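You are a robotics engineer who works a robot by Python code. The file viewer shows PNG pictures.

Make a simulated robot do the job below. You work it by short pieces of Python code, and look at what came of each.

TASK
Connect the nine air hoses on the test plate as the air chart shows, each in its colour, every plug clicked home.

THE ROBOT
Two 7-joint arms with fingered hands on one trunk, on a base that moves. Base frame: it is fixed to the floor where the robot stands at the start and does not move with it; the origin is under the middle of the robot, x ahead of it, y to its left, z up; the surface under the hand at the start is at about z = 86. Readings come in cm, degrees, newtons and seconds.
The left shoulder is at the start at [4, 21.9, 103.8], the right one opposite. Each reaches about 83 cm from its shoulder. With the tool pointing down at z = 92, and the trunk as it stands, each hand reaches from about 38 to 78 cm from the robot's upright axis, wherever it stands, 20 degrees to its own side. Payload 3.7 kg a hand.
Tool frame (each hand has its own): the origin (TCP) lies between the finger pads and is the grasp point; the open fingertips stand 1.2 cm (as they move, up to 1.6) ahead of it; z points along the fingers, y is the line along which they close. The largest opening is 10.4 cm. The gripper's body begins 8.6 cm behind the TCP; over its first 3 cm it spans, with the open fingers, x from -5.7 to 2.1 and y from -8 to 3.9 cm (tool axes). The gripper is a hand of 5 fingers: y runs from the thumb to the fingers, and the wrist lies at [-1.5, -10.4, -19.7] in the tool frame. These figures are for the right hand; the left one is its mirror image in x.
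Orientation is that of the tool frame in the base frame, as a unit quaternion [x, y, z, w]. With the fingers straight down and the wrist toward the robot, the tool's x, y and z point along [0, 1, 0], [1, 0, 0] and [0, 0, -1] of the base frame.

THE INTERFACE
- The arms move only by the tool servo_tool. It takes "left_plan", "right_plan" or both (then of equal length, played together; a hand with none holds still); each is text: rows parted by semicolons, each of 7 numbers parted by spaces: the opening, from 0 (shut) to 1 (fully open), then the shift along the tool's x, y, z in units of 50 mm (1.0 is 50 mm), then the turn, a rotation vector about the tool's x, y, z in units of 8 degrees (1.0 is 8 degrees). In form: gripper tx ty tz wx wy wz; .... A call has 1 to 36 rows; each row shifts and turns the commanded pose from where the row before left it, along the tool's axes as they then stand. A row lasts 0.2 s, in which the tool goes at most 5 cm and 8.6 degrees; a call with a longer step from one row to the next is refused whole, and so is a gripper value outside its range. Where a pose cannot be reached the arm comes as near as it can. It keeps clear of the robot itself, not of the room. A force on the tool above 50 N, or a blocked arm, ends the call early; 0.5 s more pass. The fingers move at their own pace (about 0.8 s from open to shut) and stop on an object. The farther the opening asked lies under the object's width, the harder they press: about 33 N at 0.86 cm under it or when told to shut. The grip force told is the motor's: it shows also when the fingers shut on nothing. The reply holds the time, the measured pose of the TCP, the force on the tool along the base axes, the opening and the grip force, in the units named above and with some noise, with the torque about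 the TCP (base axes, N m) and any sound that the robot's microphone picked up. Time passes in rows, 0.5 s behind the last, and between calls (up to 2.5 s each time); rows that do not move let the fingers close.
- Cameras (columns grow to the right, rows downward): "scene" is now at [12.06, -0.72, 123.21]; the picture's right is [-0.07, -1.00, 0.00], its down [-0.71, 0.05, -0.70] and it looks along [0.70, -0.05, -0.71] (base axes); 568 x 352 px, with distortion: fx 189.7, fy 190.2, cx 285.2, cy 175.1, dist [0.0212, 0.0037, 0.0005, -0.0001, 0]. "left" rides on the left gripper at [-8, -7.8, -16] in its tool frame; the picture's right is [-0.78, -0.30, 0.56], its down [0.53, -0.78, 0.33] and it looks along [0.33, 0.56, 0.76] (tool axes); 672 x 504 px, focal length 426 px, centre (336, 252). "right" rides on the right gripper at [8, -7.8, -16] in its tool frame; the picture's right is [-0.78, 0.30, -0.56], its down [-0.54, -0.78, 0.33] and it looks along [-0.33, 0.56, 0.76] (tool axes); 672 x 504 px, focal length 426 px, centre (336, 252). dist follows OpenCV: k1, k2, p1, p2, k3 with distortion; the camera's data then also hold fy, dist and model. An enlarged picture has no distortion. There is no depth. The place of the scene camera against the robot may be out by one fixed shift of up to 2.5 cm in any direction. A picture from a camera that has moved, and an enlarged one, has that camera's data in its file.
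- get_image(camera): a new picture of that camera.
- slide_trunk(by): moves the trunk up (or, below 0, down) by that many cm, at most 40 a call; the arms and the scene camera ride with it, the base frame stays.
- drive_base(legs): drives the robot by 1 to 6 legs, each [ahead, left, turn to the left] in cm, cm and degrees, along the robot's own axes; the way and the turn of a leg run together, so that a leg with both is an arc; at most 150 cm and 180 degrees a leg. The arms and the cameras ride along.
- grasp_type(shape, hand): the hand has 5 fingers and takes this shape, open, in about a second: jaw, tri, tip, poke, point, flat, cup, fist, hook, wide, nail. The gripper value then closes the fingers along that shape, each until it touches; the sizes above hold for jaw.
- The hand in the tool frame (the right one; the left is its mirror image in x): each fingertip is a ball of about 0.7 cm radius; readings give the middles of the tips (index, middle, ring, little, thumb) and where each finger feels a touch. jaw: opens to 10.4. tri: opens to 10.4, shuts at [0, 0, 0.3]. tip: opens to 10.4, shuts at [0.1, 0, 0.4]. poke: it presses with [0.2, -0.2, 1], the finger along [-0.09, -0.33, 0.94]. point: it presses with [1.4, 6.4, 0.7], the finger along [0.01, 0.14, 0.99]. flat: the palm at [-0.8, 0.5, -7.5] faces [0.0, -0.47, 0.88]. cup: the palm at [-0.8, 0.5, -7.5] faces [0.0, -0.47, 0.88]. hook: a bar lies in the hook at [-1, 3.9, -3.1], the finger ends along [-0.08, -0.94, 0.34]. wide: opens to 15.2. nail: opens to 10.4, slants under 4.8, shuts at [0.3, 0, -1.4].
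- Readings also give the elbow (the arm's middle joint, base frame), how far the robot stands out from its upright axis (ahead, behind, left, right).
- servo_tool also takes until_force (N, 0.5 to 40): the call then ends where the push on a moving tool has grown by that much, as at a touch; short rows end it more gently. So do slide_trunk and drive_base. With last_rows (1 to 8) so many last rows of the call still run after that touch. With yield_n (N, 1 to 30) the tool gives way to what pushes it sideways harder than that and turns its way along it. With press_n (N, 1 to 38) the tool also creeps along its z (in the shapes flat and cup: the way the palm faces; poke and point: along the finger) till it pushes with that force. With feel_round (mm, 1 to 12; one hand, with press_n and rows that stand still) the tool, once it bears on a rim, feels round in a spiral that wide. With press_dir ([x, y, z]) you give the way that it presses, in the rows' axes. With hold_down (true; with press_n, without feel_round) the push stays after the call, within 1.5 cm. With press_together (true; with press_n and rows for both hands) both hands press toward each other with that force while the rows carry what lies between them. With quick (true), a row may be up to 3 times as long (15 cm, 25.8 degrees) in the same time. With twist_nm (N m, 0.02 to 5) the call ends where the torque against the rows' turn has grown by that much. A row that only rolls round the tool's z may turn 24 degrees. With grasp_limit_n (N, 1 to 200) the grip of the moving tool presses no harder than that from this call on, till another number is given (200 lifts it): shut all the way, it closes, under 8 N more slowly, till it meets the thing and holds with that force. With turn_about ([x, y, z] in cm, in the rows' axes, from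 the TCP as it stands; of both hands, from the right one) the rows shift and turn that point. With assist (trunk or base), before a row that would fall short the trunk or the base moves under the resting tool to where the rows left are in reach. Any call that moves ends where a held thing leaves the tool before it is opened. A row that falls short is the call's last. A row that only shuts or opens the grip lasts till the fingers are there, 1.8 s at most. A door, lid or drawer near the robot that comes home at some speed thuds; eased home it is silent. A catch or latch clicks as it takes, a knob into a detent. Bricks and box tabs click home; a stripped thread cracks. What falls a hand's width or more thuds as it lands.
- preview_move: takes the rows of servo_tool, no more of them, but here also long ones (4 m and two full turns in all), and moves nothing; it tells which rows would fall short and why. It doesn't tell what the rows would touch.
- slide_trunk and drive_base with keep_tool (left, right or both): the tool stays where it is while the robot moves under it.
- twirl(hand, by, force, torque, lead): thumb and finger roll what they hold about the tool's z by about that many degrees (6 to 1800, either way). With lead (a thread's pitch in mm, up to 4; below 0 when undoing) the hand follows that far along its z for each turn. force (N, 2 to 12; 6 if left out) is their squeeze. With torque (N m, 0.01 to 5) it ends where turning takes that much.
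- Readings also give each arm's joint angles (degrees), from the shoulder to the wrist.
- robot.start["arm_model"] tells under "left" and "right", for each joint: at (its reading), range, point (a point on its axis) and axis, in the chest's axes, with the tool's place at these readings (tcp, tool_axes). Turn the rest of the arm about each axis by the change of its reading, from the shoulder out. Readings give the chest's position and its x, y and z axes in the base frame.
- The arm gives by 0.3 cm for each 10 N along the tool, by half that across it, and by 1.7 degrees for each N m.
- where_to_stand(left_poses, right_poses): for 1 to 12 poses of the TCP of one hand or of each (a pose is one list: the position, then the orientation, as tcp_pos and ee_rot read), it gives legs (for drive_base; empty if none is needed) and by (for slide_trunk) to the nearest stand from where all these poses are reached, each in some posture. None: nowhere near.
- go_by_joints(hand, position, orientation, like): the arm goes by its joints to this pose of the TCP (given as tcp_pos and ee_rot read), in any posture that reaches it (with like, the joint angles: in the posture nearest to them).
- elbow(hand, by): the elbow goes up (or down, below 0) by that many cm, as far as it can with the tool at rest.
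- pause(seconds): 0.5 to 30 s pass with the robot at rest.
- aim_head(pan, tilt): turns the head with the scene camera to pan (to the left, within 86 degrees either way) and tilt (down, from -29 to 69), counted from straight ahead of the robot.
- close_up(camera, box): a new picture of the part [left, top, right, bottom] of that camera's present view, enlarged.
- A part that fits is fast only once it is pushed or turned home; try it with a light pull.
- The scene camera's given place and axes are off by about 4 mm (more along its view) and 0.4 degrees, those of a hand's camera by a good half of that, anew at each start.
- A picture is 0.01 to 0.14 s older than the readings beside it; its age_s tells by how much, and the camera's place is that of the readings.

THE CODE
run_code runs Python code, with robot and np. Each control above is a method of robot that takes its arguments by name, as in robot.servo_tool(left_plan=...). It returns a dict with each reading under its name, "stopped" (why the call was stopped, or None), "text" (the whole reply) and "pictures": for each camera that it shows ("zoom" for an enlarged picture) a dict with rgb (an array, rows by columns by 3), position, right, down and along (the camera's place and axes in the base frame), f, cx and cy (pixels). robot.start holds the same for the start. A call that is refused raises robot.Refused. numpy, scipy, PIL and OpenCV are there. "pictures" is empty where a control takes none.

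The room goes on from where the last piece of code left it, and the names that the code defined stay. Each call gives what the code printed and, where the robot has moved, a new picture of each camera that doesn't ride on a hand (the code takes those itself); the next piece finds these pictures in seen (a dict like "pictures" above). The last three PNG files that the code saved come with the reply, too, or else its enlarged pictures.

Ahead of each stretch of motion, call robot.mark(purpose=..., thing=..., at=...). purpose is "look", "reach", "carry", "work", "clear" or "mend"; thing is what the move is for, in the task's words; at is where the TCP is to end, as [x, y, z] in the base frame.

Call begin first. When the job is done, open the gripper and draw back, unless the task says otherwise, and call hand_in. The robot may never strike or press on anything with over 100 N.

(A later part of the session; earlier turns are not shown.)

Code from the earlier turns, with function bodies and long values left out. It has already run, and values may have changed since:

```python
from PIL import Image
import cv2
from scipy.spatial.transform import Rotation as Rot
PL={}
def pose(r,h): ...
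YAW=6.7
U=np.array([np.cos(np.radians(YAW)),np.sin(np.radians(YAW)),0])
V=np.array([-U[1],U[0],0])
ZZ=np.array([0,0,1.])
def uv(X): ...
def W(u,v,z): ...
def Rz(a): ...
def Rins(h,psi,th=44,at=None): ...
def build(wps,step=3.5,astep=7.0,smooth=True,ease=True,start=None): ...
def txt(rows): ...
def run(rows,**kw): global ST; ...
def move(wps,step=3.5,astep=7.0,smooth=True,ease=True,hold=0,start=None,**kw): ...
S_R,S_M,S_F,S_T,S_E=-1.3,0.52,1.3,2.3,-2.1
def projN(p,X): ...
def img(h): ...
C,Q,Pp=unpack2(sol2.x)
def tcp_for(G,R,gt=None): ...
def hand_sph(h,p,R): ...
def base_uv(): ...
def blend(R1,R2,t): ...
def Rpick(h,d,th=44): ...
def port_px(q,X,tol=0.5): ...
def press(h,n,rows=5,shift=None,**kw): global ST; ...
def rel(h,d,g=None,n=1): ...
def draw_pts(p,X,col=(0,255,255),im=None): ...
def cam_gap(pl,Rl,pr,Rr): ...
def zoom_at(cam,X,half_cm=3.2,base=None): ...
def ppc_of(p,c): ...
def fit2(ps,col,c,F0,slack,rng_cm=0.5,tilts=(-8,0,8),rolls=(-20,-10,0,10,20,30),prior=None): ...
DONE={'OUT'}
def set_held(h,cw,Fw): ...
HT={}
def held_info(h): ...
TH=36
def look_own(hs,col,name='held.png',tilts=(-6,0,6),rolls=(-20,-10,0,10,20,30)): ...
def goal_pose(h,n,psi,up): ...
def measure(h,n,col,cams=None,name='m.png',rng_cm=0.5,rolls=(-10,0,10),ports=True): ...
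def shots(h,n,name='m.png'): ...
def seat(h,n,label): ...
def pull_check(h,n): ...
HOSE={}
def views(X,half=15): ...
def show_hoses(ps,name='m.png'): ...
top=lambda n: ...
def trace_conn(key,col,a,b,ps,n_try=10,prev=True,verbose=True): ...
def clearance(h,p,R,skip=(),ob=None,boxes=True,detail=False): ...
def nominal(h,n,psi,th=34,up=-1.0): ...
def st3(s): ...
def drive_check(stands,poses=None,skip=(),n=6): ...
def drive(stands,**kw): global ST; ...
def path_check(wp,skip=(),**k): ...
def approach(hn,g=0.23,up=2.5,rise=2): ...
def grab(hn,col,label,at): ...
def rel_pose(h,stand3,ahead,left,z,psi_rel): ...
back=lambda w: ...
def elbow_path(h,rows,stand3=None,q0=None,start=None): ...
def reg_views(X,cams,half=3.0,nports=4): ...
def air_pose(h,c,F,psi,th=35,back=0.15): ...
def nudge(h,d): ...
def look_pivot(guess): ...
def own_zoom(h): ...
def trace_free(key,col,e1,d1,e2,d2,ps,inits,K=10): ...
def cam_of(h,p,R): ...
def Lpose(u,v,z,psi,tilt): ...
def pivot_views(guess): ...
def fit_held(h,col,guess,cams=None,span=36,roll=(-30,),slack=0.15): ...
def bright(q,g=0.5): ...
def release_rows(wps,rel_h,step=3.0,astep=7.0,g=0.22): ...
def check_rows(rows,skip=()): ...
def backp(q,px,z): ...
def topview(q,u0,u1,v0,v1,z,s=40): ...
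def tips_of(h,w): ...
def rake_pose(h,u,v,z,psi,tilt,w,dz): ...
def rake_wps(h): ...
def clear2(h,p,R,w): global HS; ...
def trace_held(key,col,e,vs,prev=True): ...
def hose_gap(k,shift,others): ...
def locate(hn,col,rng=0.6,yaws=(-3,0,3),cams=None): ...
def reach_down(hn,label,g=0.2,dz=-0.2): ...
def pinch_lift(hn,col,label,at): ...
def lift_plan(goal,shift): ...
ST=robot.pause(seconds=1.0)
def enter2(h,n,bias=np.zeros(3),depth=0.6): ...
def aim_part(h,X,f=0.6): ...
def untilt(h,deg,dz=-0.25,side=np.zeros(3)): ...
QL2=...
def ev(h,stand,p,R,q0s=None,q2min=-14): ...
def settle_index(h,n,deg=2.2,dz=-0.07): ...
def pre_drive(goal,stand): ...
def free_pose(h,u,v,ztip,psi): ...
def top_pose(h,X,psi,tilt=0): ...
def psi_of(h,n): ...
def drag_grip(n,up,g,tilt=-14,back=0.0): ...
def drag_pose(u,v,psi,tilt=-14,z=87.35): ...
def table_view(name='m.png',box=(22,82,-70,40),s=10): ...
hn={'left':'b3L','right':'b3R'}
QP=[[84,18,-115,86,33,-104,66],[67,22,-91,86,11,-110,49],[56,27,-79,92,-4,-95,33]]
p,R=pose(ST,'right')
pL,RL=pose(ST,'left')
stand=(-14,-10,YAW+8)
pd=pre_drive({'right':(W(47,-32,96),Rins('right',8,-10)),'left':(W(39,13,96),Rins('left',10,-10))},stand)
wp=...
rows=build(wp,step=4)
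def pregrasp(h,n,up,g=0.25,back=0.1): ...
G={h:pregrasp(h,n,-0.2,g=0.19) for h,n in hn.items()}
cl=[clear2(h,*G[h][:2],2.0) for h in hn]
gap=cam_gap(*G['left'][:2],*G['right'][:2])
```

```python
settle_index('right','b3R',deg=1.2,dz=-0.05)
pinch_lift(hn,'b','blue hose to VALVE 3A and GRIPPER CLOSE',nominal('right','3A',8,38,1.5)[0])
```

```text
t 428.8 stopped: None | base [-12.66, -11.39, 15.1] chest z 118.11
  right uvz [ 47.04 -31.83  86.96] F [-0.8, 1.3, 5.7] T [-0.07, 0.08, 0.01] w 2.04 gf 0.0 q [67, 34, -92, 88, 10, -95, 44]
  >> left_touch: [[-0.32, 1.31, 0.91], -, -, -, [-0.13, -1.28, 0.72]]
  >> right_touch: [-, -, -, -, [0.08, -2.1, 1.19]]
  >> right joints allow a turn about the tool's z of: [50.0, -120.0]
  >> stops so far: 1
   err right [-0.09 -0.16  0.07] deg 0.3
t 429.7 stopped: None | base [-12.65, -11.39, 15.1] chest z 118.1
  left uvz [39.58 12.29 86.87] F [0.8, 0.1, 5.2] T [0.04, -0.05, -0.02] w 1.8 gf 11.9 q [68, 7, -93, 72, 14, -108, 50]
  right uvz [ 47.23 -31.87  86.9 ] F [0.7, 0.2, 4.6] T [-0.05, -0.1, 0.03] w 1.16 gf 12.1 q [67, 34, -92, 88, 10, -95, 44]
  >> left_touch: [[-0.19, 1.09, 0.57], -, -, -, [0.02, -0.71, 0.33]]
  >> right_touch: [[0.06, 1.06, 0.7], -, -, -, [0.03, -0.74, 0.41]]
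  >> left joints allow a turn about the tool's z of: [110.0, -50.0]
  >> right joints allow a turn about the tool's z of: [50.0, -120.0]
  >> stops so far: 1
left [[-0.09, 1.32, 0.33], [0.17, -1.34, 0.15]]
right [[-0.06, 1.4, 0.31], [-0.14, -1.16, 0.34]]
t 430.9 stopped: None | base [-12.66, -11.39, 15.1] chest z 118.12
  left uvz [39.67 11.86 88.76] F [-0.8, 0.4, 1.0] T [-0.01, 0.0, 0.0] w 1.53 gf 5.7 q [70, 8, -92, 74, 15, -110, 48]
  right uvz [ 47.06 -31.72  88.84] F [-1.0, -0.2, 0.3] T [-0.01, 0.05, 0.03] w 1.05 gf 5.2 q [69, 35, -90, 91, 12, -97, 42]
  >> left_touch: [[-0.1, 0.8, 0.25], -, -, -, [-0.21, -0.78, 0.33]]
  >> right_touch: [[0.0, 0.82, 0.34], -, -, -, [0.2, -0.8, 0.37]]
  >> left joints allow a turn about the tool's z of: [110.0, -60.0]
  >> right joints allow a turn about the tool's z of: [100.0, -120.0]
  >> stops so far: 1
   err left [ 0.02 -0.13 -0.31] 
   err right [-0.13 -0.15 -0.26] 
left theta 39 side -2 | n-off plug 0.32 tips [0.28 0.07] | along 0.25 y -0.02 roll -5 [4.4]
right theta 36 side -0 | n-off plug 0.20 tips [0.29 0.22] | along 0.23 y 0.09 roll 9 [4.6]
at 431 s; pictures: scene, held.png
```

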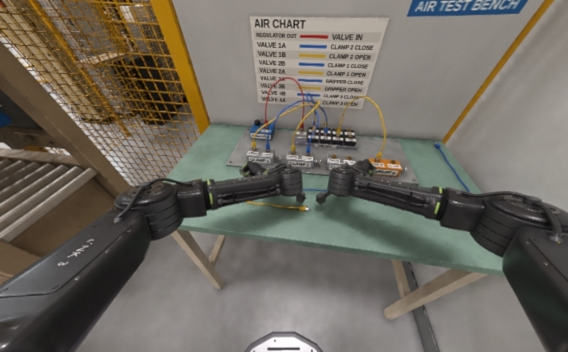

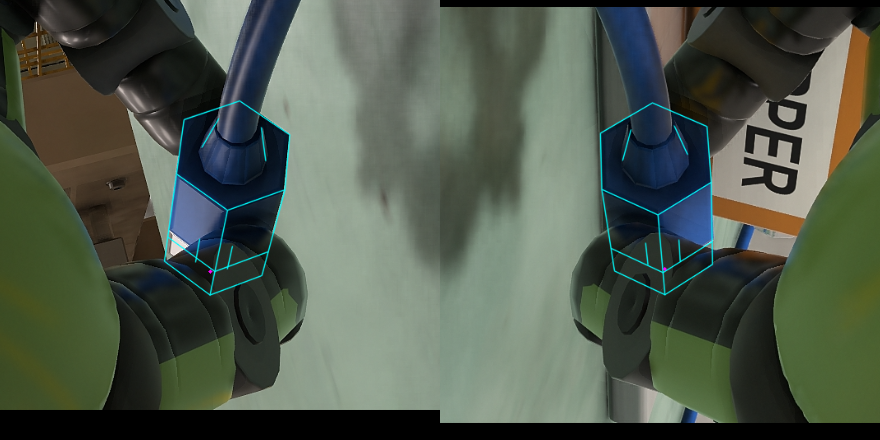

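```python
for psi in (5,10,14): print(psi,clearance('right',*goal_pose('right','3A',psi,-1.2),skip=('3A',),detail=True),'|',clearance('right',*goal_pose('right','3A',psi,-1.2),skip=('3A','3B'),detail=True))
for psi in (50,55,60,65): print('GC',psi,clearance('left',*goal_pose('left','GC',psi,-1.2),skip=('GC',),detail=True))
QR=[[56,17,-31,56,69,-61,22]]
for stand in [(7,-36,YAW+15),(8,-38,YAW+15),(7,-38,YAW+18),(8,-35,YAW+12),(6,-40,YAW+20)]:
    print(stand,'R3A',ev('right',stand,*goal_pose('right','3A',10,-1),QR),'hi',ev('right',stand,*goal_pose('right','3A',10,20),QR))
    print('     GC',[ev('left',stand,*goal_pose('left','GC',psi,-1),QL2) for psi in (55,60)],'park',ev('right',stand,W(70,-44,100),Rins('right',55,28),[[51,42,-21,76,89,-91,-10]]))
```

```text
5 0.4 hose 3B s76 | 1.1 block s0
10 1.1 hose 3B s76 | 1.1 block s0
14 0.9 wall s51 | 0.9 wall s51
GC 50 -0.2 hose 3B s10
GC 55 -0.1 hose 3B s9
GC 60 0.1 hose 3B s9
GC 65 0.1 hose 3B s7
(7, -36, 21.7) R3A (34, [45, -53, 104], [61, 11, -40, 53, 49, -53, 39]) hi (33, [48, -52, 115], [83, 10, -38, 51, 54, -71, 44])
     GC [(15, [36, -12, 111], [77, -8, -98, 93, 26, -97, 155]), (12, [36, -14, 111], [77, -11, -98, 90, 27, -101, 158])] park (23, [46, -65, 108], [65, 32, -28, 55, 84, -92, -20])
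(8, -38, 21.7) R3A (32, [46, -54, 104], [61, 9, -41, 54, 47, -52, 42]) hi (31, [49, -53, 115], [83, 8, -39, 52, 52, -71, 47])
     GC [(16, [37, -12, 111], [77, -4, -98, 99, 25, -99, 156]), (12, [37, -14, 110], [77, -7, -98, 96, 26, -103, 159])] park (24, [46, -67, 107], [63, 32, -28, 60, 84, -91, -17])
(7, -38, 24.7) R3A (36, [46, -54, 103], [60, 13, -40, 55, 47, -53, 43]) hi (34, [49, -53, 115], [82, 11, -38, 53, 52, -72, 47])
     GC [(16, [33, -13, 105], [65, -7, -87, 94, 12, -99, 141]), (13, [35, -14, 111], [77, -10, -98, 91, 26, -99, 157])] park (24, [46, -67, 107], [62, 35, -26, 60, 84, -91, -17])
(8, -35, 18.7) R3A (32, [45, -53, 104], [61, 9, -41, 54, 49, -53, 39]) hi (30, [48, -52, 115], [83, 7, -39, 52, 54, -72, 44])
     GC [(14, [39, -12, 111], [77, -7, -98, 96, 26, -101, 158]), (11, [39, -13, 111], [77, -10, -98, 93, 28, -104, 161])] park (22, [45, -65, 108], [65, 30, -29, 55, 84, -93, -21])
(6, -40, 26.7) R3A (35, [46, -54, 104], [62, 12, -39, 51, 47, -51, 42]) hi (34, [49, -53, 116], [84, 11, -38, 49, 51, -70, 46])
     GC [(17, [31, -13, 105], [66, -6, -87, 93, 12, -96, 139]), (14, [31, -15, 105], [65, -9, -87, 91, 12, -100, 142])] park (25, [46, -67, 107], [62, 35, -26, 59, 83, -90, -16])
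at 431 s; pictures: none, as the robot has not moved
```

```python
stand=(7,-38,YAW+18)
goal={'right':free_pose('right',75,-23,113,10),'left':free_pose('left',50,-19,106,22)}
pd=pre_drive(goal,stand)
wp=lift_plan(pd,np.zeros(3))
for h in wp:
    p,R=pose(ST,h);m=p+(pd[h][0]-p)*0.17;m[2]=p[2]+11;m2=p+(pd[h][0]-p)*0.6;m2[2]=p[2]+(pd[h][0][2]-p[2])*0.85
    wp[h]=[wp[h][0],(m,blend(R,pd[h][1],0.5),0),(m2,blend(R,pd[h][1],0.88),0),wp[h][2]]
print('chords',[round(np.linalg.norm(a[0]-b[0]),1) for a,b in zip(wp['left'],wp['right'])])
rows=build(wp,step=2.8,astep=6);check_rows(rows)
drive_check([stand],poses={h:wp[h][-1][:2] for h in wp},n=10)
```

```text
right [[47.0, -31.3, 90.8], [49.9, -23.4, 111.8], [55.6, -6.6, 115.8]]
left [[39.8, 11.5, 90.7], [37.0, 8.6, 105.8], [31.6, 2.0, 108.8]]
chords [np.float64(43.4), np.float64(39.0), np.float64(29.1), np.float64(26.4)]
20 rows every row is in reach
right clear [2.6, 2.9, 3.5, 4.1, 5.0, 5.9, 6.5, 6.3, 6.2, 6.3, 6.5, 6.8, 7.3, 7.9, 6.5, 5.1, 4.2, 4.5, 5.5, 6.1]
left clear [7.9, 8.8, 9.7, 10.5, 11.5, 12.6, 13.6, 14.6, 15.5, 16.2, 17.0, 17.8, 18.6, 19.4, 20.3, 21.1, 21.8, 22.3, 22.6, 22.8]
elbow -48.7
hand gap 2.0
drive clearance {'right': [5.1, 4.6, 4.5, 4.8, 5.8, 6.3, 6.8, 6.1, 5.1, 3.0], 'left': [20.6, 18.4, 16.3, 14.4, 12.5, 10.8, 9.3, 8.1, 7.4, 6.7]}
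at 431 s; pictures: scene
```

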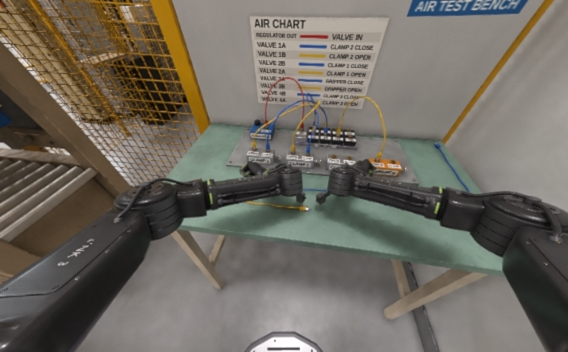

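```python
move(wp,step=2.8,astep=6)
look_own(['left','right'],'b',rolls=(-20,-10,0,10));print(ST['left_fingertips'])
```

```text
t 436.1 stopped: None | base [-12.66, -11.39, 15.1] chest z 118.25
  right uvz [ 55.45  -6.44 115.74] F [0.6, 0.2, -1.0] T [0.01, -0.01, 0.02] w 1.2 gf 5.4 q [85, 20, -50, 63, 62, -70, 55]
  left uvz [ 31.47   2.17 108.82] F [0.0, -0.1, -0.3] T [-0.01, 0.0, 0.01] w 1.54 gf 5.5 q [54, 34, -35, 126, 52, -86, 80]
  >> left_touch: [[-0.09, 0.81, 0.23], -, -, -, [-0.19, -0.83, 0.42]]
  >> right_touch: [[-0.04, 0.78, 0.26], -, -, -, [0.07, -0.81, 0.42]]
  >> left joints allow a turn about the tool's z of: [230.0, -100.0]
  >> right joints allow a turn about the tool's z of: [50.0, -70.0]
  >> stops so far: 1
   err right [-0.1   0.15 -0.08] deg 0.3
   err left [-0.13  0.14 -0.01] deg 0.5
left theta 38 side 2 | n-off plug 0.42 tips [0.27 0.06] | along 0.31 y 0.33 roll -5 [5.1]
right theta 39 side 2 | n-off plug 0.36 tips [0.3  0.11] | along 0.24 y 0.26 roll 5 [5.6]
[[-0.09, 1.32, 0.33], [0.78, -0.28, -5.73], [2.56, -0.39, -6.48], [3.74, -0.57, -6.92], [0.17, -1.4, 0.32]]
at 436 s; pictures: scene, held.png
```

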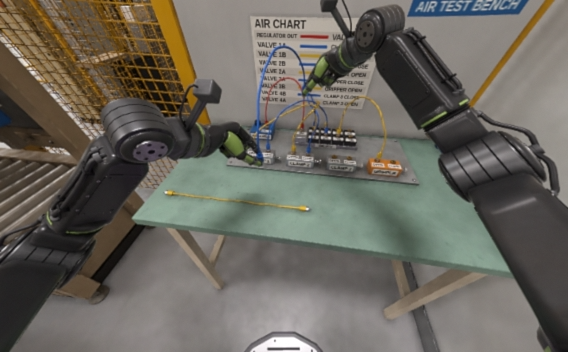

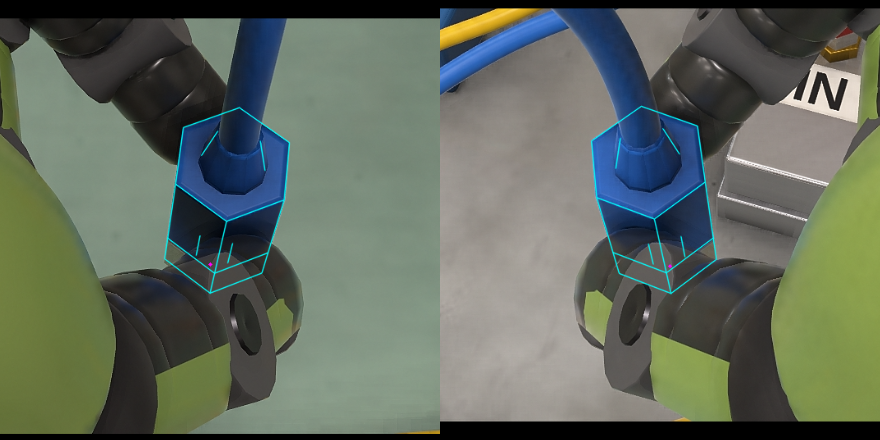

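```python
drive([stand])
if not ST['stopped']:
    gR=goal_pose('right','3A',10,0.8);gL=free_pose('left',50.5,-20,99,25);pL,RL=pose(ST,'left')
    wp={'right':[(gR[0]+11*ZZ-2.5*V-0.3*U,gR[1],0),(gR[0]+3.5*ZZ-0.8*V,gR[1],0),(*gR,0)],'left':[(pL*0.55+0.45*gL[0],blend(RL,gL[1],0.45),0),(pL*0.15+0.85*gL[0],gL[1],0),(*gL,0)]}
    rows=build(wp,step=2.2,astep=5);check_rows(rows,skip=('3A',))
    robot.mark(purpose='carry',thing='blue plug to VALVE 3A',at=gR[0].round(1).tolist())
    move(wp,step=2.2,astep=5)
    measure('right','3A','b');
```

```text
t 438.9 stopped: None | base [11.25, -37.19, 24.5] chest z 118.19
  left uvz [ 49.74 -18.69 108.86] F [0.5, 0.1, -0.2] T [-0.01, 0.0, -0.02] w 1.54 gf 5.4 q [54, 34, -35, 126, 52, -86, 80]
  right uvz [ 74.71 -23.14 115.68] F [0.7, -0.1, -1.1] T [-0.01, 0.01, -0.01] w 1.2 gf 5.4 q [85, 20, -50, 63, 62, -70, 55]
  >> left_touch: [[-0.1, 0.78, 0.33], -, -, -, [-0.08, -0.85, 0.41]]
  >> right_touch: [[0.07, 0.79, 0.27], -, -, -, [0.07, -0.75, 0.46]]
  >> stops so far: 1
  base uv [  6.83 -38.25   0.  ]
11 rows every row is in reach
right clear [3.0, 2.6, 2.1, 1.7, 1.4, 1.2, 1.2, 1.1, 1.0, 1.0, 1.0]
left clear [6.8, 6.8, 6.7, 6.7, 6.6, 6.5, 6.4, 6.4, 6.5, 6.5, 6.6]
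elbow -58.2
hand gap 18.9
t 441.8 stopped: None | base [11.25, -37.19, 24.5] chest z 118.05
  right uvz [ 76.62 -21.64  95.35] F [-0.4, 0.0, -0.6] T [0.01, -0.02, 0.02] w 1.2 gf 5.9 q [66, 17, -52, 54, 60, -49, 47]
  left uvz [ 49.96 -19.83 101.94] F [-0.1, -0.1, -0.3] T [0.0, 0.04, 0.03] w 1.54 gf 5.4 q [46, 33, -40, 126, 42, -84, 83]
  >> left_touch: [[-0.05, 0.81, 0.34], -, -, -, [-0.11, -0.84, 0.44]]
  >> right_touch: [[-0.02, 0.86, 0.33], -, -, -, [0.07, -0.66, 0.49]]
  >> left joints allow a turn about the tool's z of: [230.0, -90.0]
  >> right joints allow a turn about the tool's z of: [50.0, -40.0]
  >> stops so far: 1
   err right [0.04 0.04 0.09] deg 0.2
   err left [-0.09 -0.08  0.05] deg 0.4
right ['right:0 0.00', 'scene:5 0.08', 'left:1 0.15'] [4.9, 2.8, 4.3] theta 38 side 3 | n-off plug 0.20 tips [0.3  0.11] | along 0.24 y 0.07 roll 7 | axis [ 0.    0.01 -1.  ] tip-port [-0.12 -0.13  0.89]
at 442 s; pictures: scene, m.png
```

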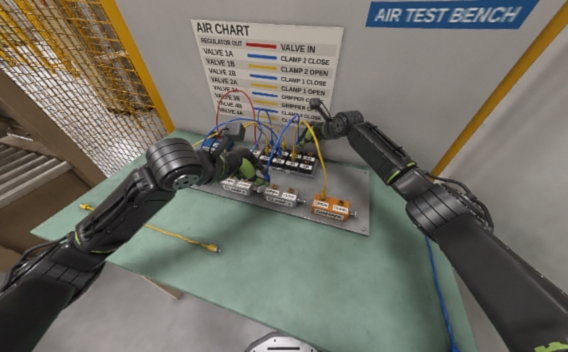

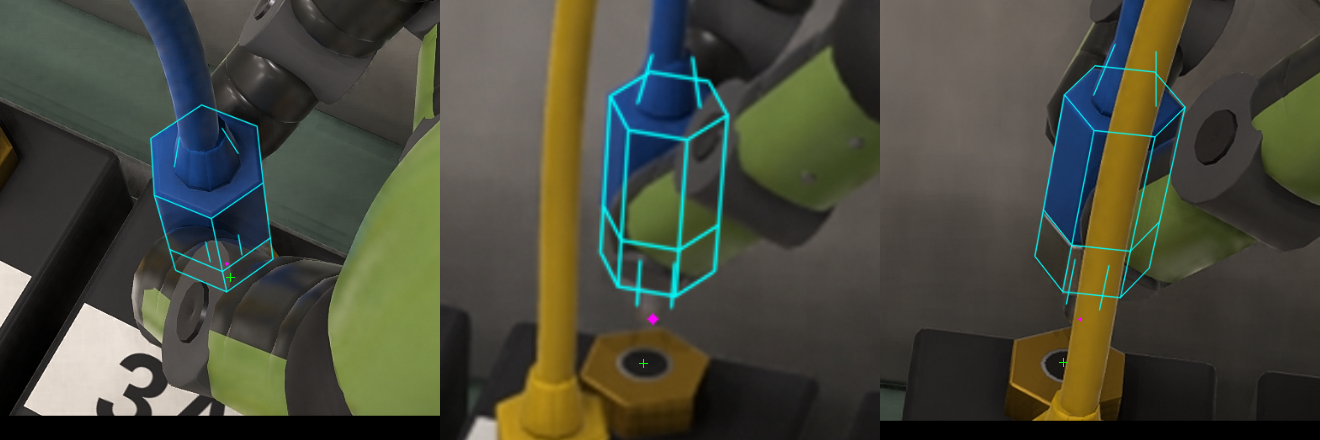

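```python
ok=seat('right','3A','blue plug into VALVE 3A');print(ok)
shots('right','3A')
```

```text
t 442.7 stopped: None | base [11.25, -37.18, 24.5] chest z 118.05
  right uvz [ 76.69 -21.49  94.77] F [0.3, -0.2, -1.1] T [-0.01, -0.01, 0.02] w 1.2 gf 5.5 q [67, 16, -52, 52, 60, -49, 46]
  >> left_touch: [[-0.06, 0.77, 0.4], -, -, -, [-0.05, -0.79, 0.4]]
  >> right_touch: [[0.08, 0.81, 0.29], -, -, -, [0.1, -0.68, 0.45]]
  >> right joints allow a turn about the tool's z of: [50.0, -40.0]
  >> stops so far: 1
   err right [-0.06 -0.02  0.  ] deg 0.1
   tip-port [-0.06 -0.02  0.3 ]
t 444.4 stopped: stopped in row 4 (right hand): the force on the tool changed by as much as was asked; the commanded pose now lies on the row's line, as far along as the tool got | base [11.25, -37.19, 24.5] chest z 118.07
  right uvz [ 76.69 -21.46  94.22] F [-1.8, -1.5, 2.0] T [0.03, -0.09, -0.12] w 1.15 gf 11.8 q [66, 15, -52, 51, 60, -48, 46]
  >> left_touch: [[-0.04, 0.85, 0.25], -, -, -, [-0.09, -0.75, 0.38]]
  >> right_touch: [[-0.05, 0.68, 0.31], [-0.63, 3.43, -5.84], -, -, [0.03, -0.76, 0.4]]
  >> right joints allow a turn about the tool's z of: [50.0, -40.0]
  >> stops so far: 1
  >> stopped in row 4 (right hand): the force on the tool changed by as much as was asked; the commanded pose now lies on the row's line, as far along as the tool got
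   err right [-0.04  0.02  0.35] deg 0.4
   tip-port [-0.05  0.01 -0.25]
t 446.2 stopped: None | base [11.25, -37.19, 24.5] chest z 118.05
  right uvz [ 76.75 -21.35  93.57] F [-2.0, -2.2, 19.5] T [0.03, -0.13, -0.03] w 1.06 gf 21.4 q [66, 15, -52, 50, 60, -47, 44]
  >> left_touch: [[-0.08, 0.77, 0.35], -, -, -, [-0.04, -0.83, 0.42]]
  >> right_touch: [[0.05, 0.76, 0.34], [-0.87, 3.55, -6.27], -, -, [0.31, -0.77, 0.33]]
  >> right joints allow a turn about the tool's z of: [50.0, -40.0]
  >> stops so far: 1
   moved [ 0.06  0.11 -0.65]
   tip-port [ 0.04  0.15 -0.9 ]
NO SNAP
False
at 446 s; pictures: scene, m.png
```

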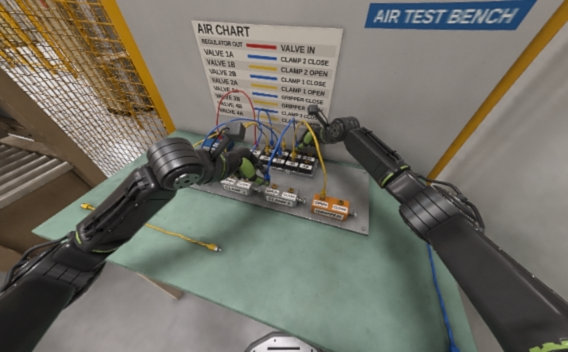

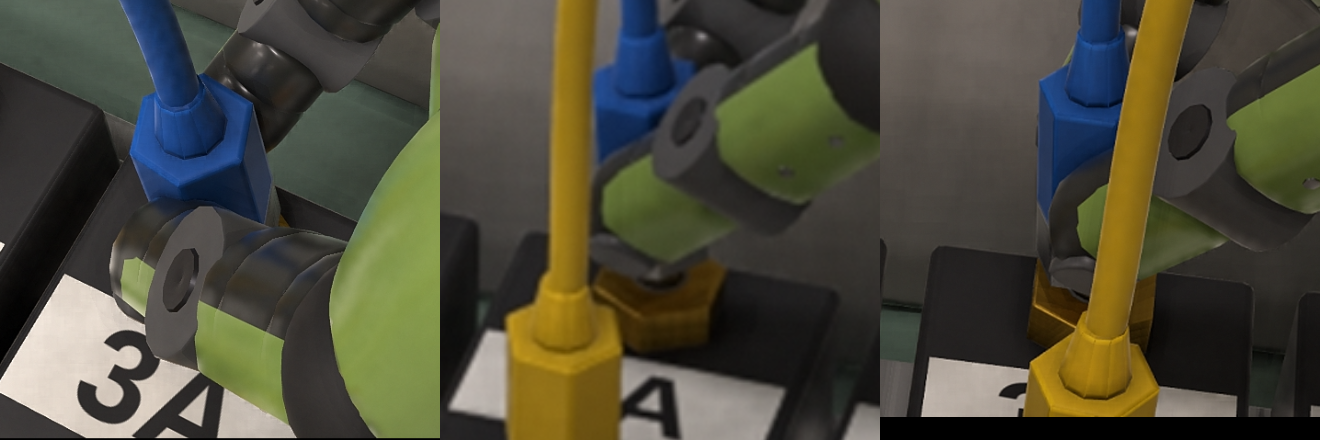

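```python
p,R=pose(ST,'right');print(uv(p+R@np.array([-0.87,3.55,-6.27])),uv(np.array(ST['right_force'])),clearance('right',p,R,skip=('3A',),detail=True))
S,r_=hand_sph('right',p,R);a=S@U+r_;print(a.argmax(),a.max())
H0=HT['right'];measure('right','3A','b');Image.open('m.png').save('c.png')
qs=[zoom_at('left',W(79,-25,97),7),zoom_at('scene',W(79,-25,97),7)]
Image.fromarray(np.hstack([cv2.resize(draw_pts(q,[p+R@np.array([-0.87,3.55,-6.27])],(255,0,0),bright(q,0.7)),(int(q['rgb'].shape[1]*500/q['rgb'].shape[0]),500)) for q in qs])).save('m.png')
```

```text
[ 81.17 -25.25  97.81] [-2.24 -1.95 19.5 ] 0.9 wall s11
11 82.07925869941496
right ['right:0 0.00', 'scene:4 0.09', 'left:1 0.09'] [4.6, 2.3, 2.9] theta 45 side -1 | n-off plug 0.21 tips [0.36 0.38] | along 0.24 y 0.18 roll 22 | axis [-0.03 -0.12 -0.99] tip-port [ 0.06 -0.14 -0.6 ]
at 446 s; pictures: c.png, m.png
```

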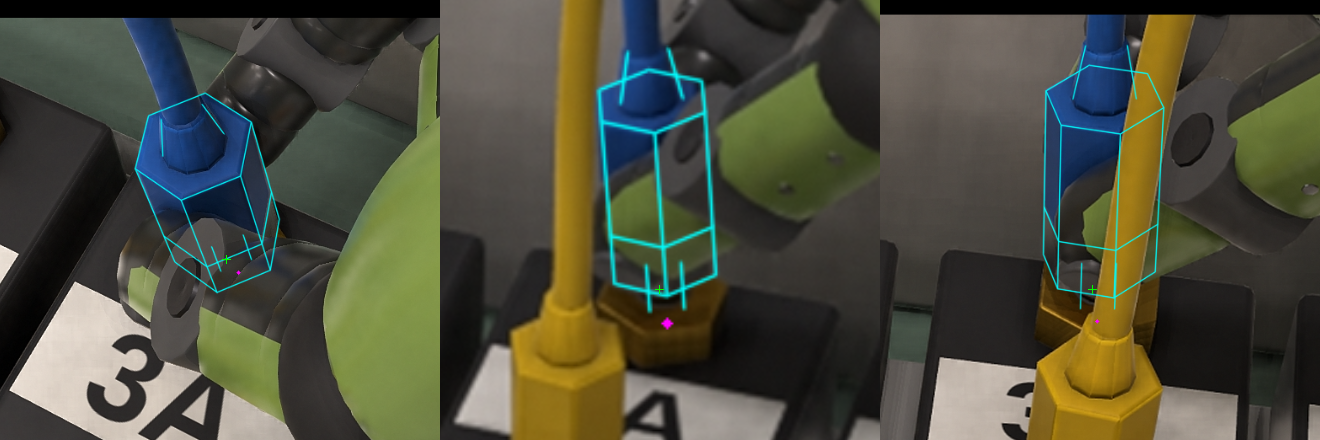

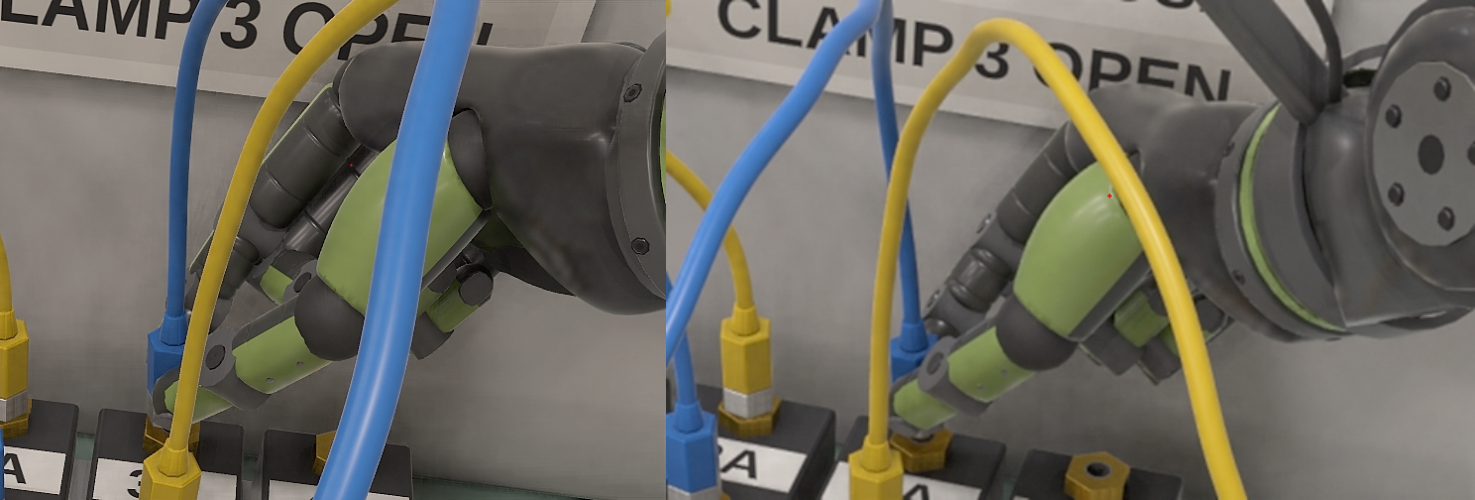

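```python
p,R=pose(ST,'right');cw=p+R@HT['right'][0];Rr_=Rz(-7)
p2=cw+Rr_@(p-cw)-0.33*V+0.0*U+1.0*ZZ
robot.mark(purpose='work',thing='blue plug into VALVE 3A',at=(p-0.5*ZZ).round(1).tolist())
move({'right':[(p2,Rr_@R,0)]},step=0.45,astep=3,ease=False)
press('right',21,8,grasp_limit_n=22)
if 'snap' in ST['text']: pull_check('right','blue plug in VALVE 3A')
shots('right','3A')
```

```text
t 447.1 stopped: None | base [11.26, -37.18, 24.5] chest z 118.08
  right uvz [ 76.77 -21.63  93.57] F [-0.3, 0.5, 6.8] T [0.03, -0.01, -0.01] w 0.97 gf 22.2 q [64, 16, -53, 57, 50, -49, 59]
  >> left_touch: [[-0.1, 0.8, 0.28], -, -, -, [-0.15, -0.88, 0.35]]
  >> right_touch: [[0.11, 0.62, 0.35], -, -, -, [0.29, -0.74, 0.37]]
  >> right joints allow a turn about the tool's z of: [50.0, -30.0]
  >> stops so far: 1
   err right [ 0.04  0.03 -1.  ] deg 0.8
t 449.1 stopped: None | base [11.25, -37.19, 24.5] chest z 118.15
  right uvz [ 76.93 -21.77  93.36] F [-0.6, -2.1, 19.8] T [0.12, -0.03, -0.01] w 0.98 gf 21.9 q [64, 16, -53, 56, 50, -47, 58]
  >> left_touch: [[-0.13, 0.81, 0.39], -, -, -, [-0.01, -0.68, 0.35]]
  >> right_touch: [[0.2, 0.68, 0.31], -, -, -, [0.47, -0.67, 0.36]]
  >> right joints allow a turn about the tool's z of: [50.0, -20.0]
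  >> stops so far: 1
   moved [ 0.15 -0.14 -0.21]
at 449 s; pictures: scene, m.png
```

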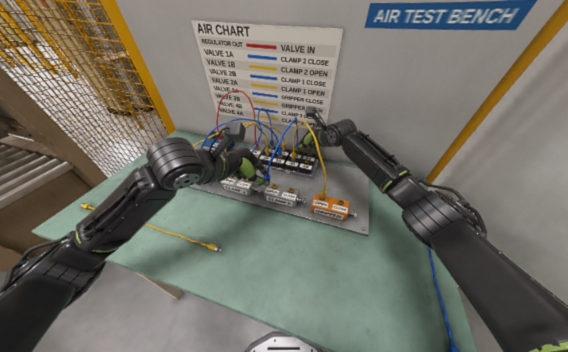

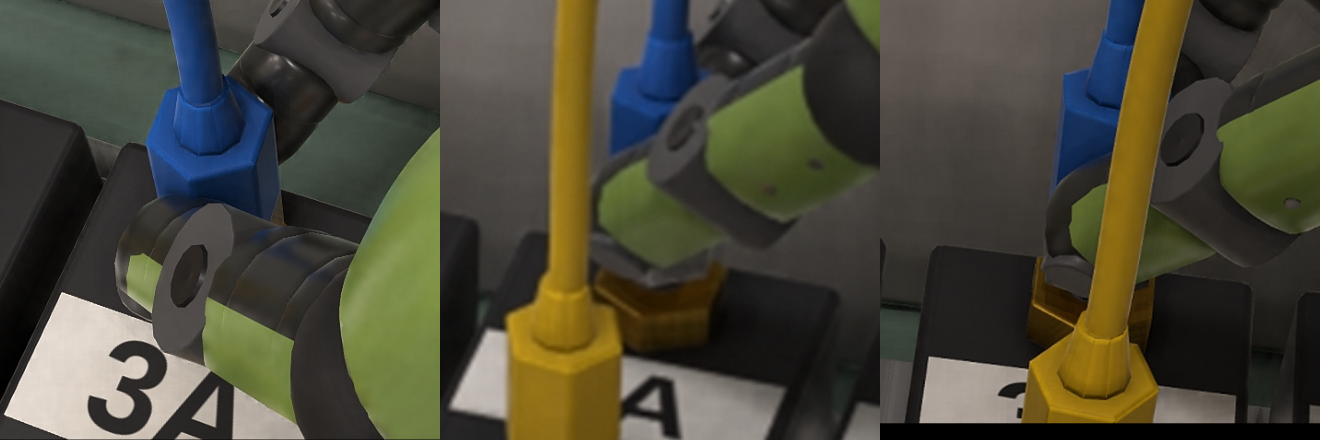

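```python
measure('right','3A','b',rolls=(-15,0,15));print(ST['right_fingertips'])
```

```text
right ['right:0 0.00', 'scene:4 0.09', 'left:1 0.08'] [4.6, 1.7, 1.7] theta 42 side -4 | n-off plug 0.48 tips [0.36 0.59] | along 0.21 y 0.10 roll 29 | axis [-0.1  -0.06 -0.99] tip-port [ 0.01 -0.16 -0.78]
[[0.21, 1.1, 0.3], [-0.91, -0.29, -5.95], [-2.5, -0.43, -6.62], [-3.71, -0.6, -7.08], [0.51, -1.07, 0.32]]
at 449 s; pictures: m.png
```

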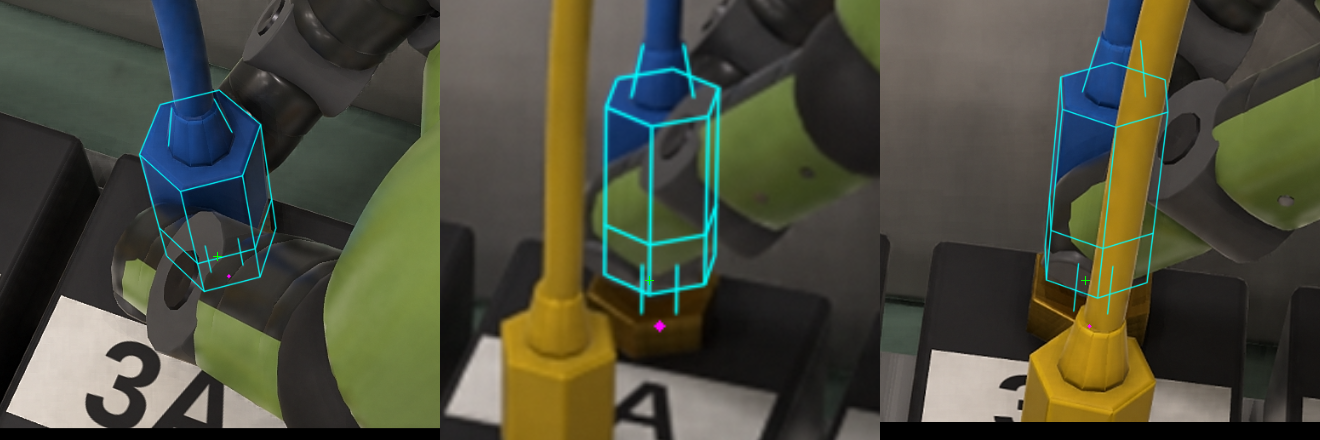

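```python
press('right',24,8,shift=-0.25*U-0.08*V,grasp_limit_n=24)
if 'snap' in ST['text']: pull_check('right','blue plug in VALVE 3A')
shots('right','3A')
```

```text
t 450.9 stopped: None | base [11.25, -37.18, 24.5] chest z 118.15
  right uvz [ 76.87 -21.68  92.95] F [1.5, -2.5, 23.8] T [0.13, -0.08, 0.05] w 1.04 gf 24.7 q [63, 16, -53, 56, 49, -46, 58]
  >> left_touch: [[-0.14, 0.85, 0.46], -, -, -, [-0.05, -0.68, 0.46]]
  >> right_touch: [[0.22, 0.67, 0.24], -, -, -, [0.52, -0.73, 0.32]]
  >> right joints allow a turn about the tool's z of: [50.0, -20.0]
  >> heard: snap
  >> stops so far: 1
   moved [-0.06  0.1  -0.41]
t 452.0 stopped: None | base [11.26, -37.18, 24.5] chest z 118.1
  right uvz [ 76.66 -21.81  93.2 ] F [3.2, 1.9, -1.8] T [-0.02, -0.08, -0.05] w 0.97 gf 24.5 q [64, 16, -53, 58, 48, -49, 60]
  >> left_touch: [[0.01, 0.79, 0.45], -, -, -, [0.14, -0.67, 0.46]]
  >> right_touch: [[0.08, 0.86, 0.4], -, -, -, [0.32, -0.58, 0.31]]
  >> right joints allow a turn about the tool's z of: [50.0, -30.0]
  >> stops so far: 1
   pull 1.8 N, rose 0.25
at 452 s; pictures: scene, m.png
```

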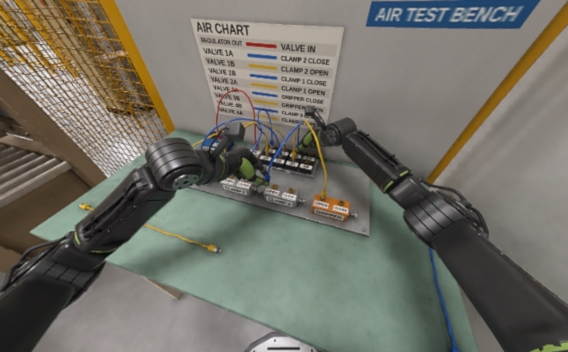

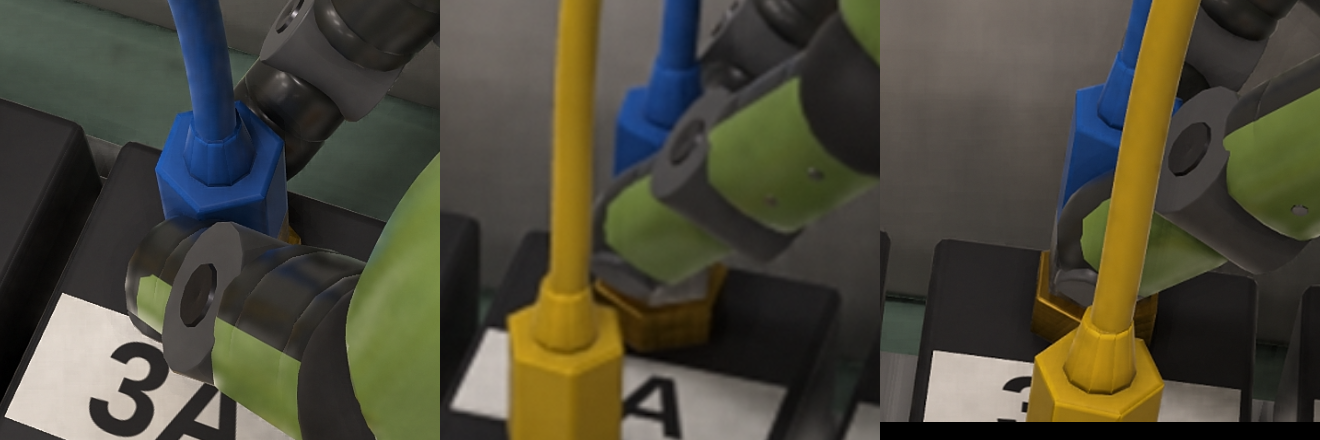

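```python
z0=pose(ST,'right')[0][2]
run({'right':rel('right',0.4*ZZ,n=1)+rel('right',0*ZZ,n=2)});print('rose',pose(ST,'right')[0][2]-z0)
look_own(['left'],'b',rolls=(-20,-10,0,10))
vs=views(W(66,-24,102),17)
trace_conn('3B','y','3B','GO',vs,n_try=3);trace_held('3A','b',('3A','left'),vs);show_hoses(vs)
```

```text
t 452.7 stopped: None | base [11.26, -37.18, 24.5] chest z 118.11
  right uvz [ 76.52 -21.76  93.25] F [4.0, 3.7, -6.8] T [0.02, -0.09, 0.03] w 0.93 gf 24.1 q [64, 17, -53, 58, 48, -50, 60]
  >> left_touch: [[0.06, 0.84, 0.41], -, -, -, [0.11, -0.68, 0.43]]
  >> right_touch: [[0.11, 0.78, 0.4], -, -, -, [0.29, -0.59, 0.31]]
  >> right joints allow a turn about the tool's z of: [50.0, -30.0]
  >> stops so far: 1
rose 0.04999999999999716
left theta 48 side 3 | n-off plug 0.50 tips [ 0.32 -0.06] | along 0.35 y 0.33 roll -5 [5.4]
3B 6.2 [[72.0, -21.3, 95.0], [71.8, -21.3, 99.1], [71.1, -21.9, 103.3], [70.1, -23.5, 107.1], [68.0, -25.6, 109.9], [64.5, -27.8, 110.5], [61.4, -30.1, 109.2], [59.0, -32.0, 106.4], [57.7, -33.5, 102.7], [57.2, -34.4, 98.5]]
3A 3.5 [[76.8, -21.3, 95.0], [76.6, -21.4, 97.8], [75.9, -21.6, 100.7], [74.5, -22.0, 103.4], [72.6, -22.6, 105.7], [70.5, -23.5, 107.6], [68.2, -24.3, 109.4], [65.5, -24.8, 110.7], [62.6, -24.8, 111.6], [59.6, -24.5, 111.7], [56.8, -23.8, 111.2], [54.2, -22.8, 110.0], [52.3, -21.7, 108.0], [51.0, -20.8, 105.4]]
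at 453 s; pictures: scene, held.png, m.png
```

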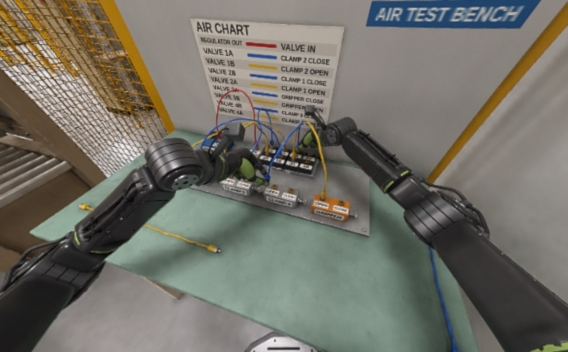

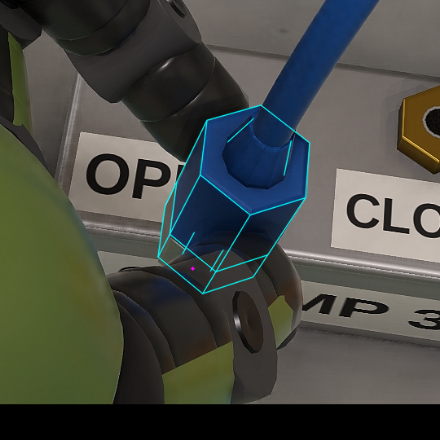

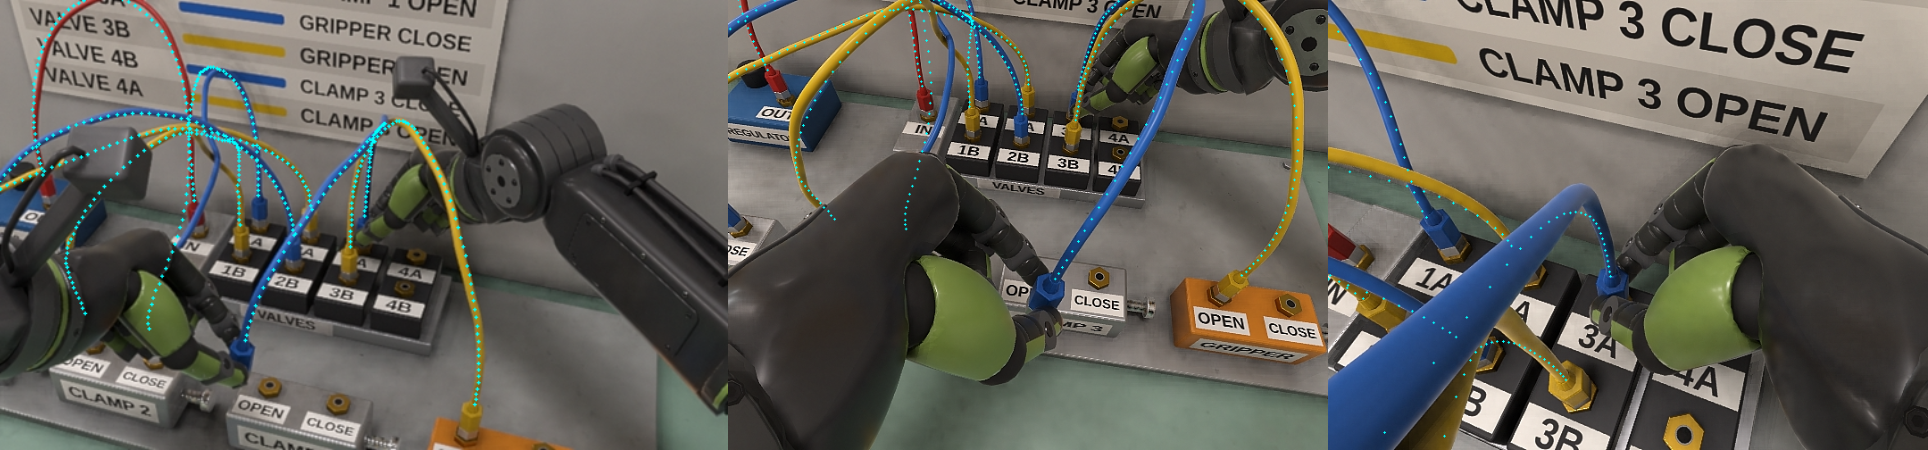

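```python
DONE.add('3A');HOSE.pop('3A')
pr=W(70,-46,100);Rr=Rins('right',50,28);pL,RL=pose(ST,'left')
gL=goal_pose('left','GC',56,0.9)
print(ev('left',(*base_uv()[:2],ST['robot x, y, heading'][2]),gL[0]-2*ZZ,gL[1],QL2),clearance('left',gL[0]-2.1*ZZ,gL[1],skip=('GC',),detail=True),projN(cam_of('right',pr,Rr),Q['GC']))
wps={'right':[(W(76,-32,100),Rins('right',8,33),0.22),(pr,Rr,0.22),(pr,Rr,0.22),(pr,Rr,0.22),(pr,Rr,0.22)],
     'left':[(W(50,-22,104),blend(RL,gL[1],0.15),0),(W(50.5,-30,106.5),blend(RL,gL[1],0.5),0),(W(53.5,-41,105),blend(RL,gL[1],0.9),0),(gL[0]+2.5*ZZ-0.5*V-0.5*U,gL[1],0),(*gL,0)]}
rows,wp=release_rows(wps,['right'],step=3.2,astep=7);check_rows(rows,skip=('3A','GC'))
```

```text
(19, [32, -11, 103], [61, -3, -87, 98, 6, -96, 147]) -0.1 hose 3B s9 [ 70.52 366.78]
21 rows every row is in reach
right clear [-0.1, -0.1, 1.1, 1.2, 1.4, 1.6, 2.1, 2.4, 2.6, 2.9, 3.2, 3.6, 4.0, 4.1, 4.1, 4.1, 4.1, 4.1, 4.1, 4.1, 4.1]
left clear [6.6, 6.6, 6.8, 7.1, 7.6, 8.1, 8.8, 9.7, 9.7, 8.8, 7.9, 7.1, 6.3, 4.8, 3.8, 4.1, 4.3, 2.6, 1.2, 0.4, 0.1]
elbow -71.1
hand gap 16.7
at 453 s; pictures: scene
```

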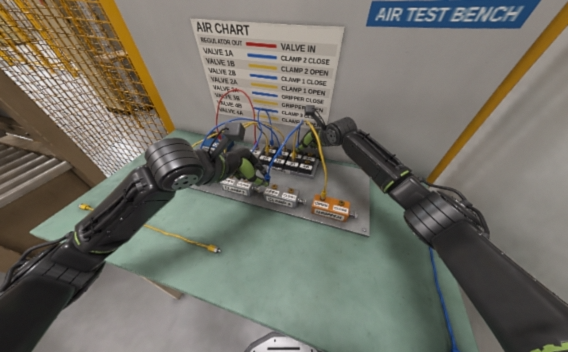

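```python
pr=W(70,-44.5,100);Rr=Rins('right',54,28)
gL=goal_pose('left','GC',60,0.8)
wps={'right':[(W(76,-32,100),Rins('right',8,33),0.22),(pr,Rr,0.22),(pr,Rr,0.22),(pr,Rr,0.22),(pr,Rr,0.22)],
     'left':[(W(50,-22,104),blend(RL,gL[1],0.15),0),(W(50.5,-30,106.5),blend(RL,gL[1],0.5),0),(W(53.5,-41,105),blend(RL,gL[1],0.9),0),(gL[0]+2.5*ZZ-0.5*V-0.5*U,gL[1],0),(*gL,0)]}
rows,wp=release_rows(wps,['right'],step=3.2,astep=7)
r=robot.preview_move(**{h+'_plan':txt(v) for h,v in rows.items()});e=elbow_path('right',rows['right'])[0][:,1].min();print(r['text'][:40],e)
if 'every row is in reach' in r['text'] and e>-72:
    robot.mark(purpose='carry',thing='blue plug to GRIPPER CLOSE (right hand lets go of VALVE 3A)',at=gL[0].round(1).tolist())
    run(rows);print(uv(np.array(ST['right_elbow'])))
    if not ST['stopped']: measure('left','GC','b');
```

```text
every row is in reach
left fingertips at -69.26721016690372
t 458.1 stopped: None | base [11.25, -37.19, 24.5] chest z 118.03
  right uvz [ 70.24 -44.42  99.81] F [0.0, -0.1, -0.4] T [0.01, -0.01, 0.0] w 2.42 gf 0.2 q [66, 40, -41, 60, 96, -83, -16]
  left uvz [ 56.5  -40.19  95.39] F [0.2, 0.5, -0.3] T [0.02, -0.01, 0.01] w 1.37 gf 5.7 q [66, -5, -88, 98, 11, -101, 152]
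  >> left_touch: [[-0.01, 0.64, 0.23], -, -, -, [-0.06, -0.73, 0.42]]
  >> left joints allow a turn about the tool's z of: [190.0, -50.0]
  >> right joints allow a turn about the tool's z of: [130.0, -30.0]
  >> stops so far: 1
[ 45.82 -69.1  109.3 ]
left ['left:4 0.25', 'scene:4 0.10', 'right:3 0.14'] [4.5, 0.1, 4.9] theta 51 side 1 | n-off plug 0.64 tips [0.26 0.1 ] | along 0.34 y -0.02 roll -11 | axis [-0.07  0.01 -1.  ] tip-port [-0.34 -0.3   1.  ]
at 458 s; pictures: scene, m.png
```

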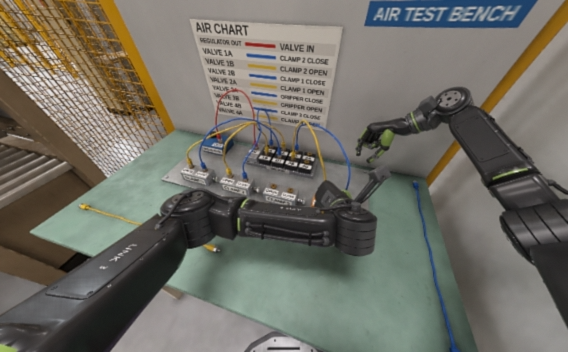

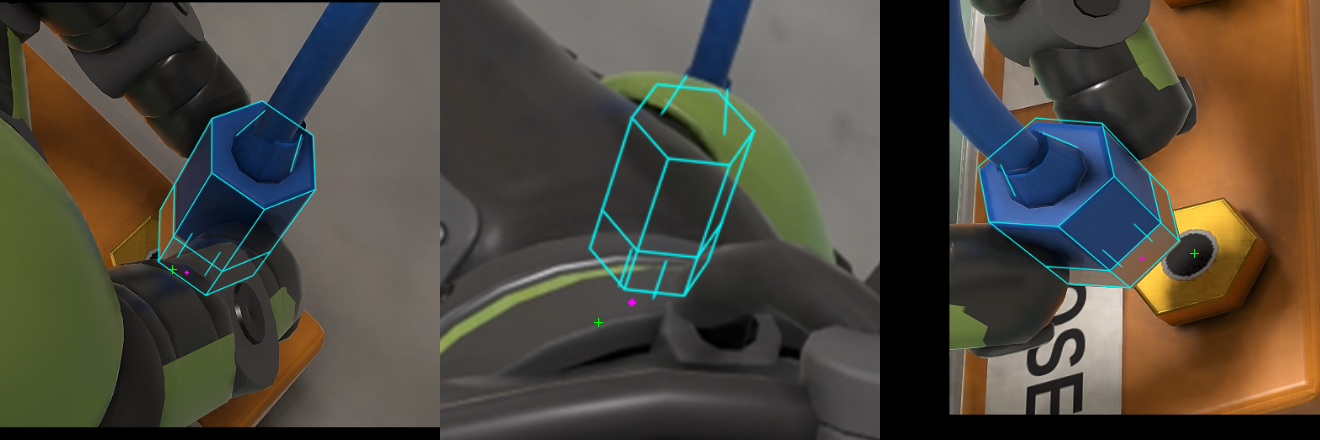

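```python
def measure2(h,n,col,cams,manual=None,rolls=(-10,0,10),name='m.png'):
    """own view unregistered with slack; the others registered on the target port when it is seen"""
    p,R=pose(ST,h);c,F=HT[h];cw=p+R@c;P2=[];sl=[]
    for k in cams:
        b=img(k);q=zoom_at(k,cw-0.6*ZZ,3.0,b)
        if q is None: continue
        z=zoom_at(k,Q[n],1.6,b);px=None if (k==h or z is None) else port_px(z,Q[n]);d=np.zeros(3)
        if px is not None: e=px-projN(z,Q[n]);d=(z['right']*e[0]+z['down']*e[1])/ppc_of(z,Q[n])
        P2.append(dict(q,position=q['position']-d));sl.append(0 if px is not None else 0.1);print(k,px is not None,uv(d))
    tips=np.array(ST[h+'_fingertips'])[[0,4]].mean(0);a0=F[:,0];al=(c-tips)@a0
    prior=lambda cw,Fm:0.15*(((R.T@(cw-p)-tips)@a0-al)/0.2)**2
    c2,F2,ss,T,_=fit2(P2,col,cw,R@F,sl,0.5,tilts=(-6,0,6),rolls=rolls,prior=prior)
    set_held(h,c2,F2);print(h,ss,held_info(h),'| axis',uv(F2[:,0]),'tip-port',uv(c2+S_T*F2[:,0]-Q[n]))
    for t,q in zip(T,P2):
        hw=3*ppc_of(q,c2);e=(projN(q,Q[n])-projN(q,c2+0.6*F2[:,0]))*220/hw+220
        if np.abs(e).max()<1000: cv2.drawMarker(t,tuple(e.round().astype(int)),(0,255,0),0,8,1)
    Image.fromarray(cv2.resize(np.hstack(T),None,fx=1.5,fy=1.5,interpolation=cv2.INTER_CUBIC)).save(name)
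measure2('left','GC','b',['left','right'])
```

```text
left False [0. 0. 0.]
right False [0. 0. 0.]
left [4.5, 5.9] theta 51 side 2 | n-off plug 0.56 tips [0.26 0.1 ] | along 0.33 y 0.16 | axis [-0.06  0.02 -1.  ] tip-port [-0.29 -0.08  1.  ]
at 458 s; pictures: m.png
```

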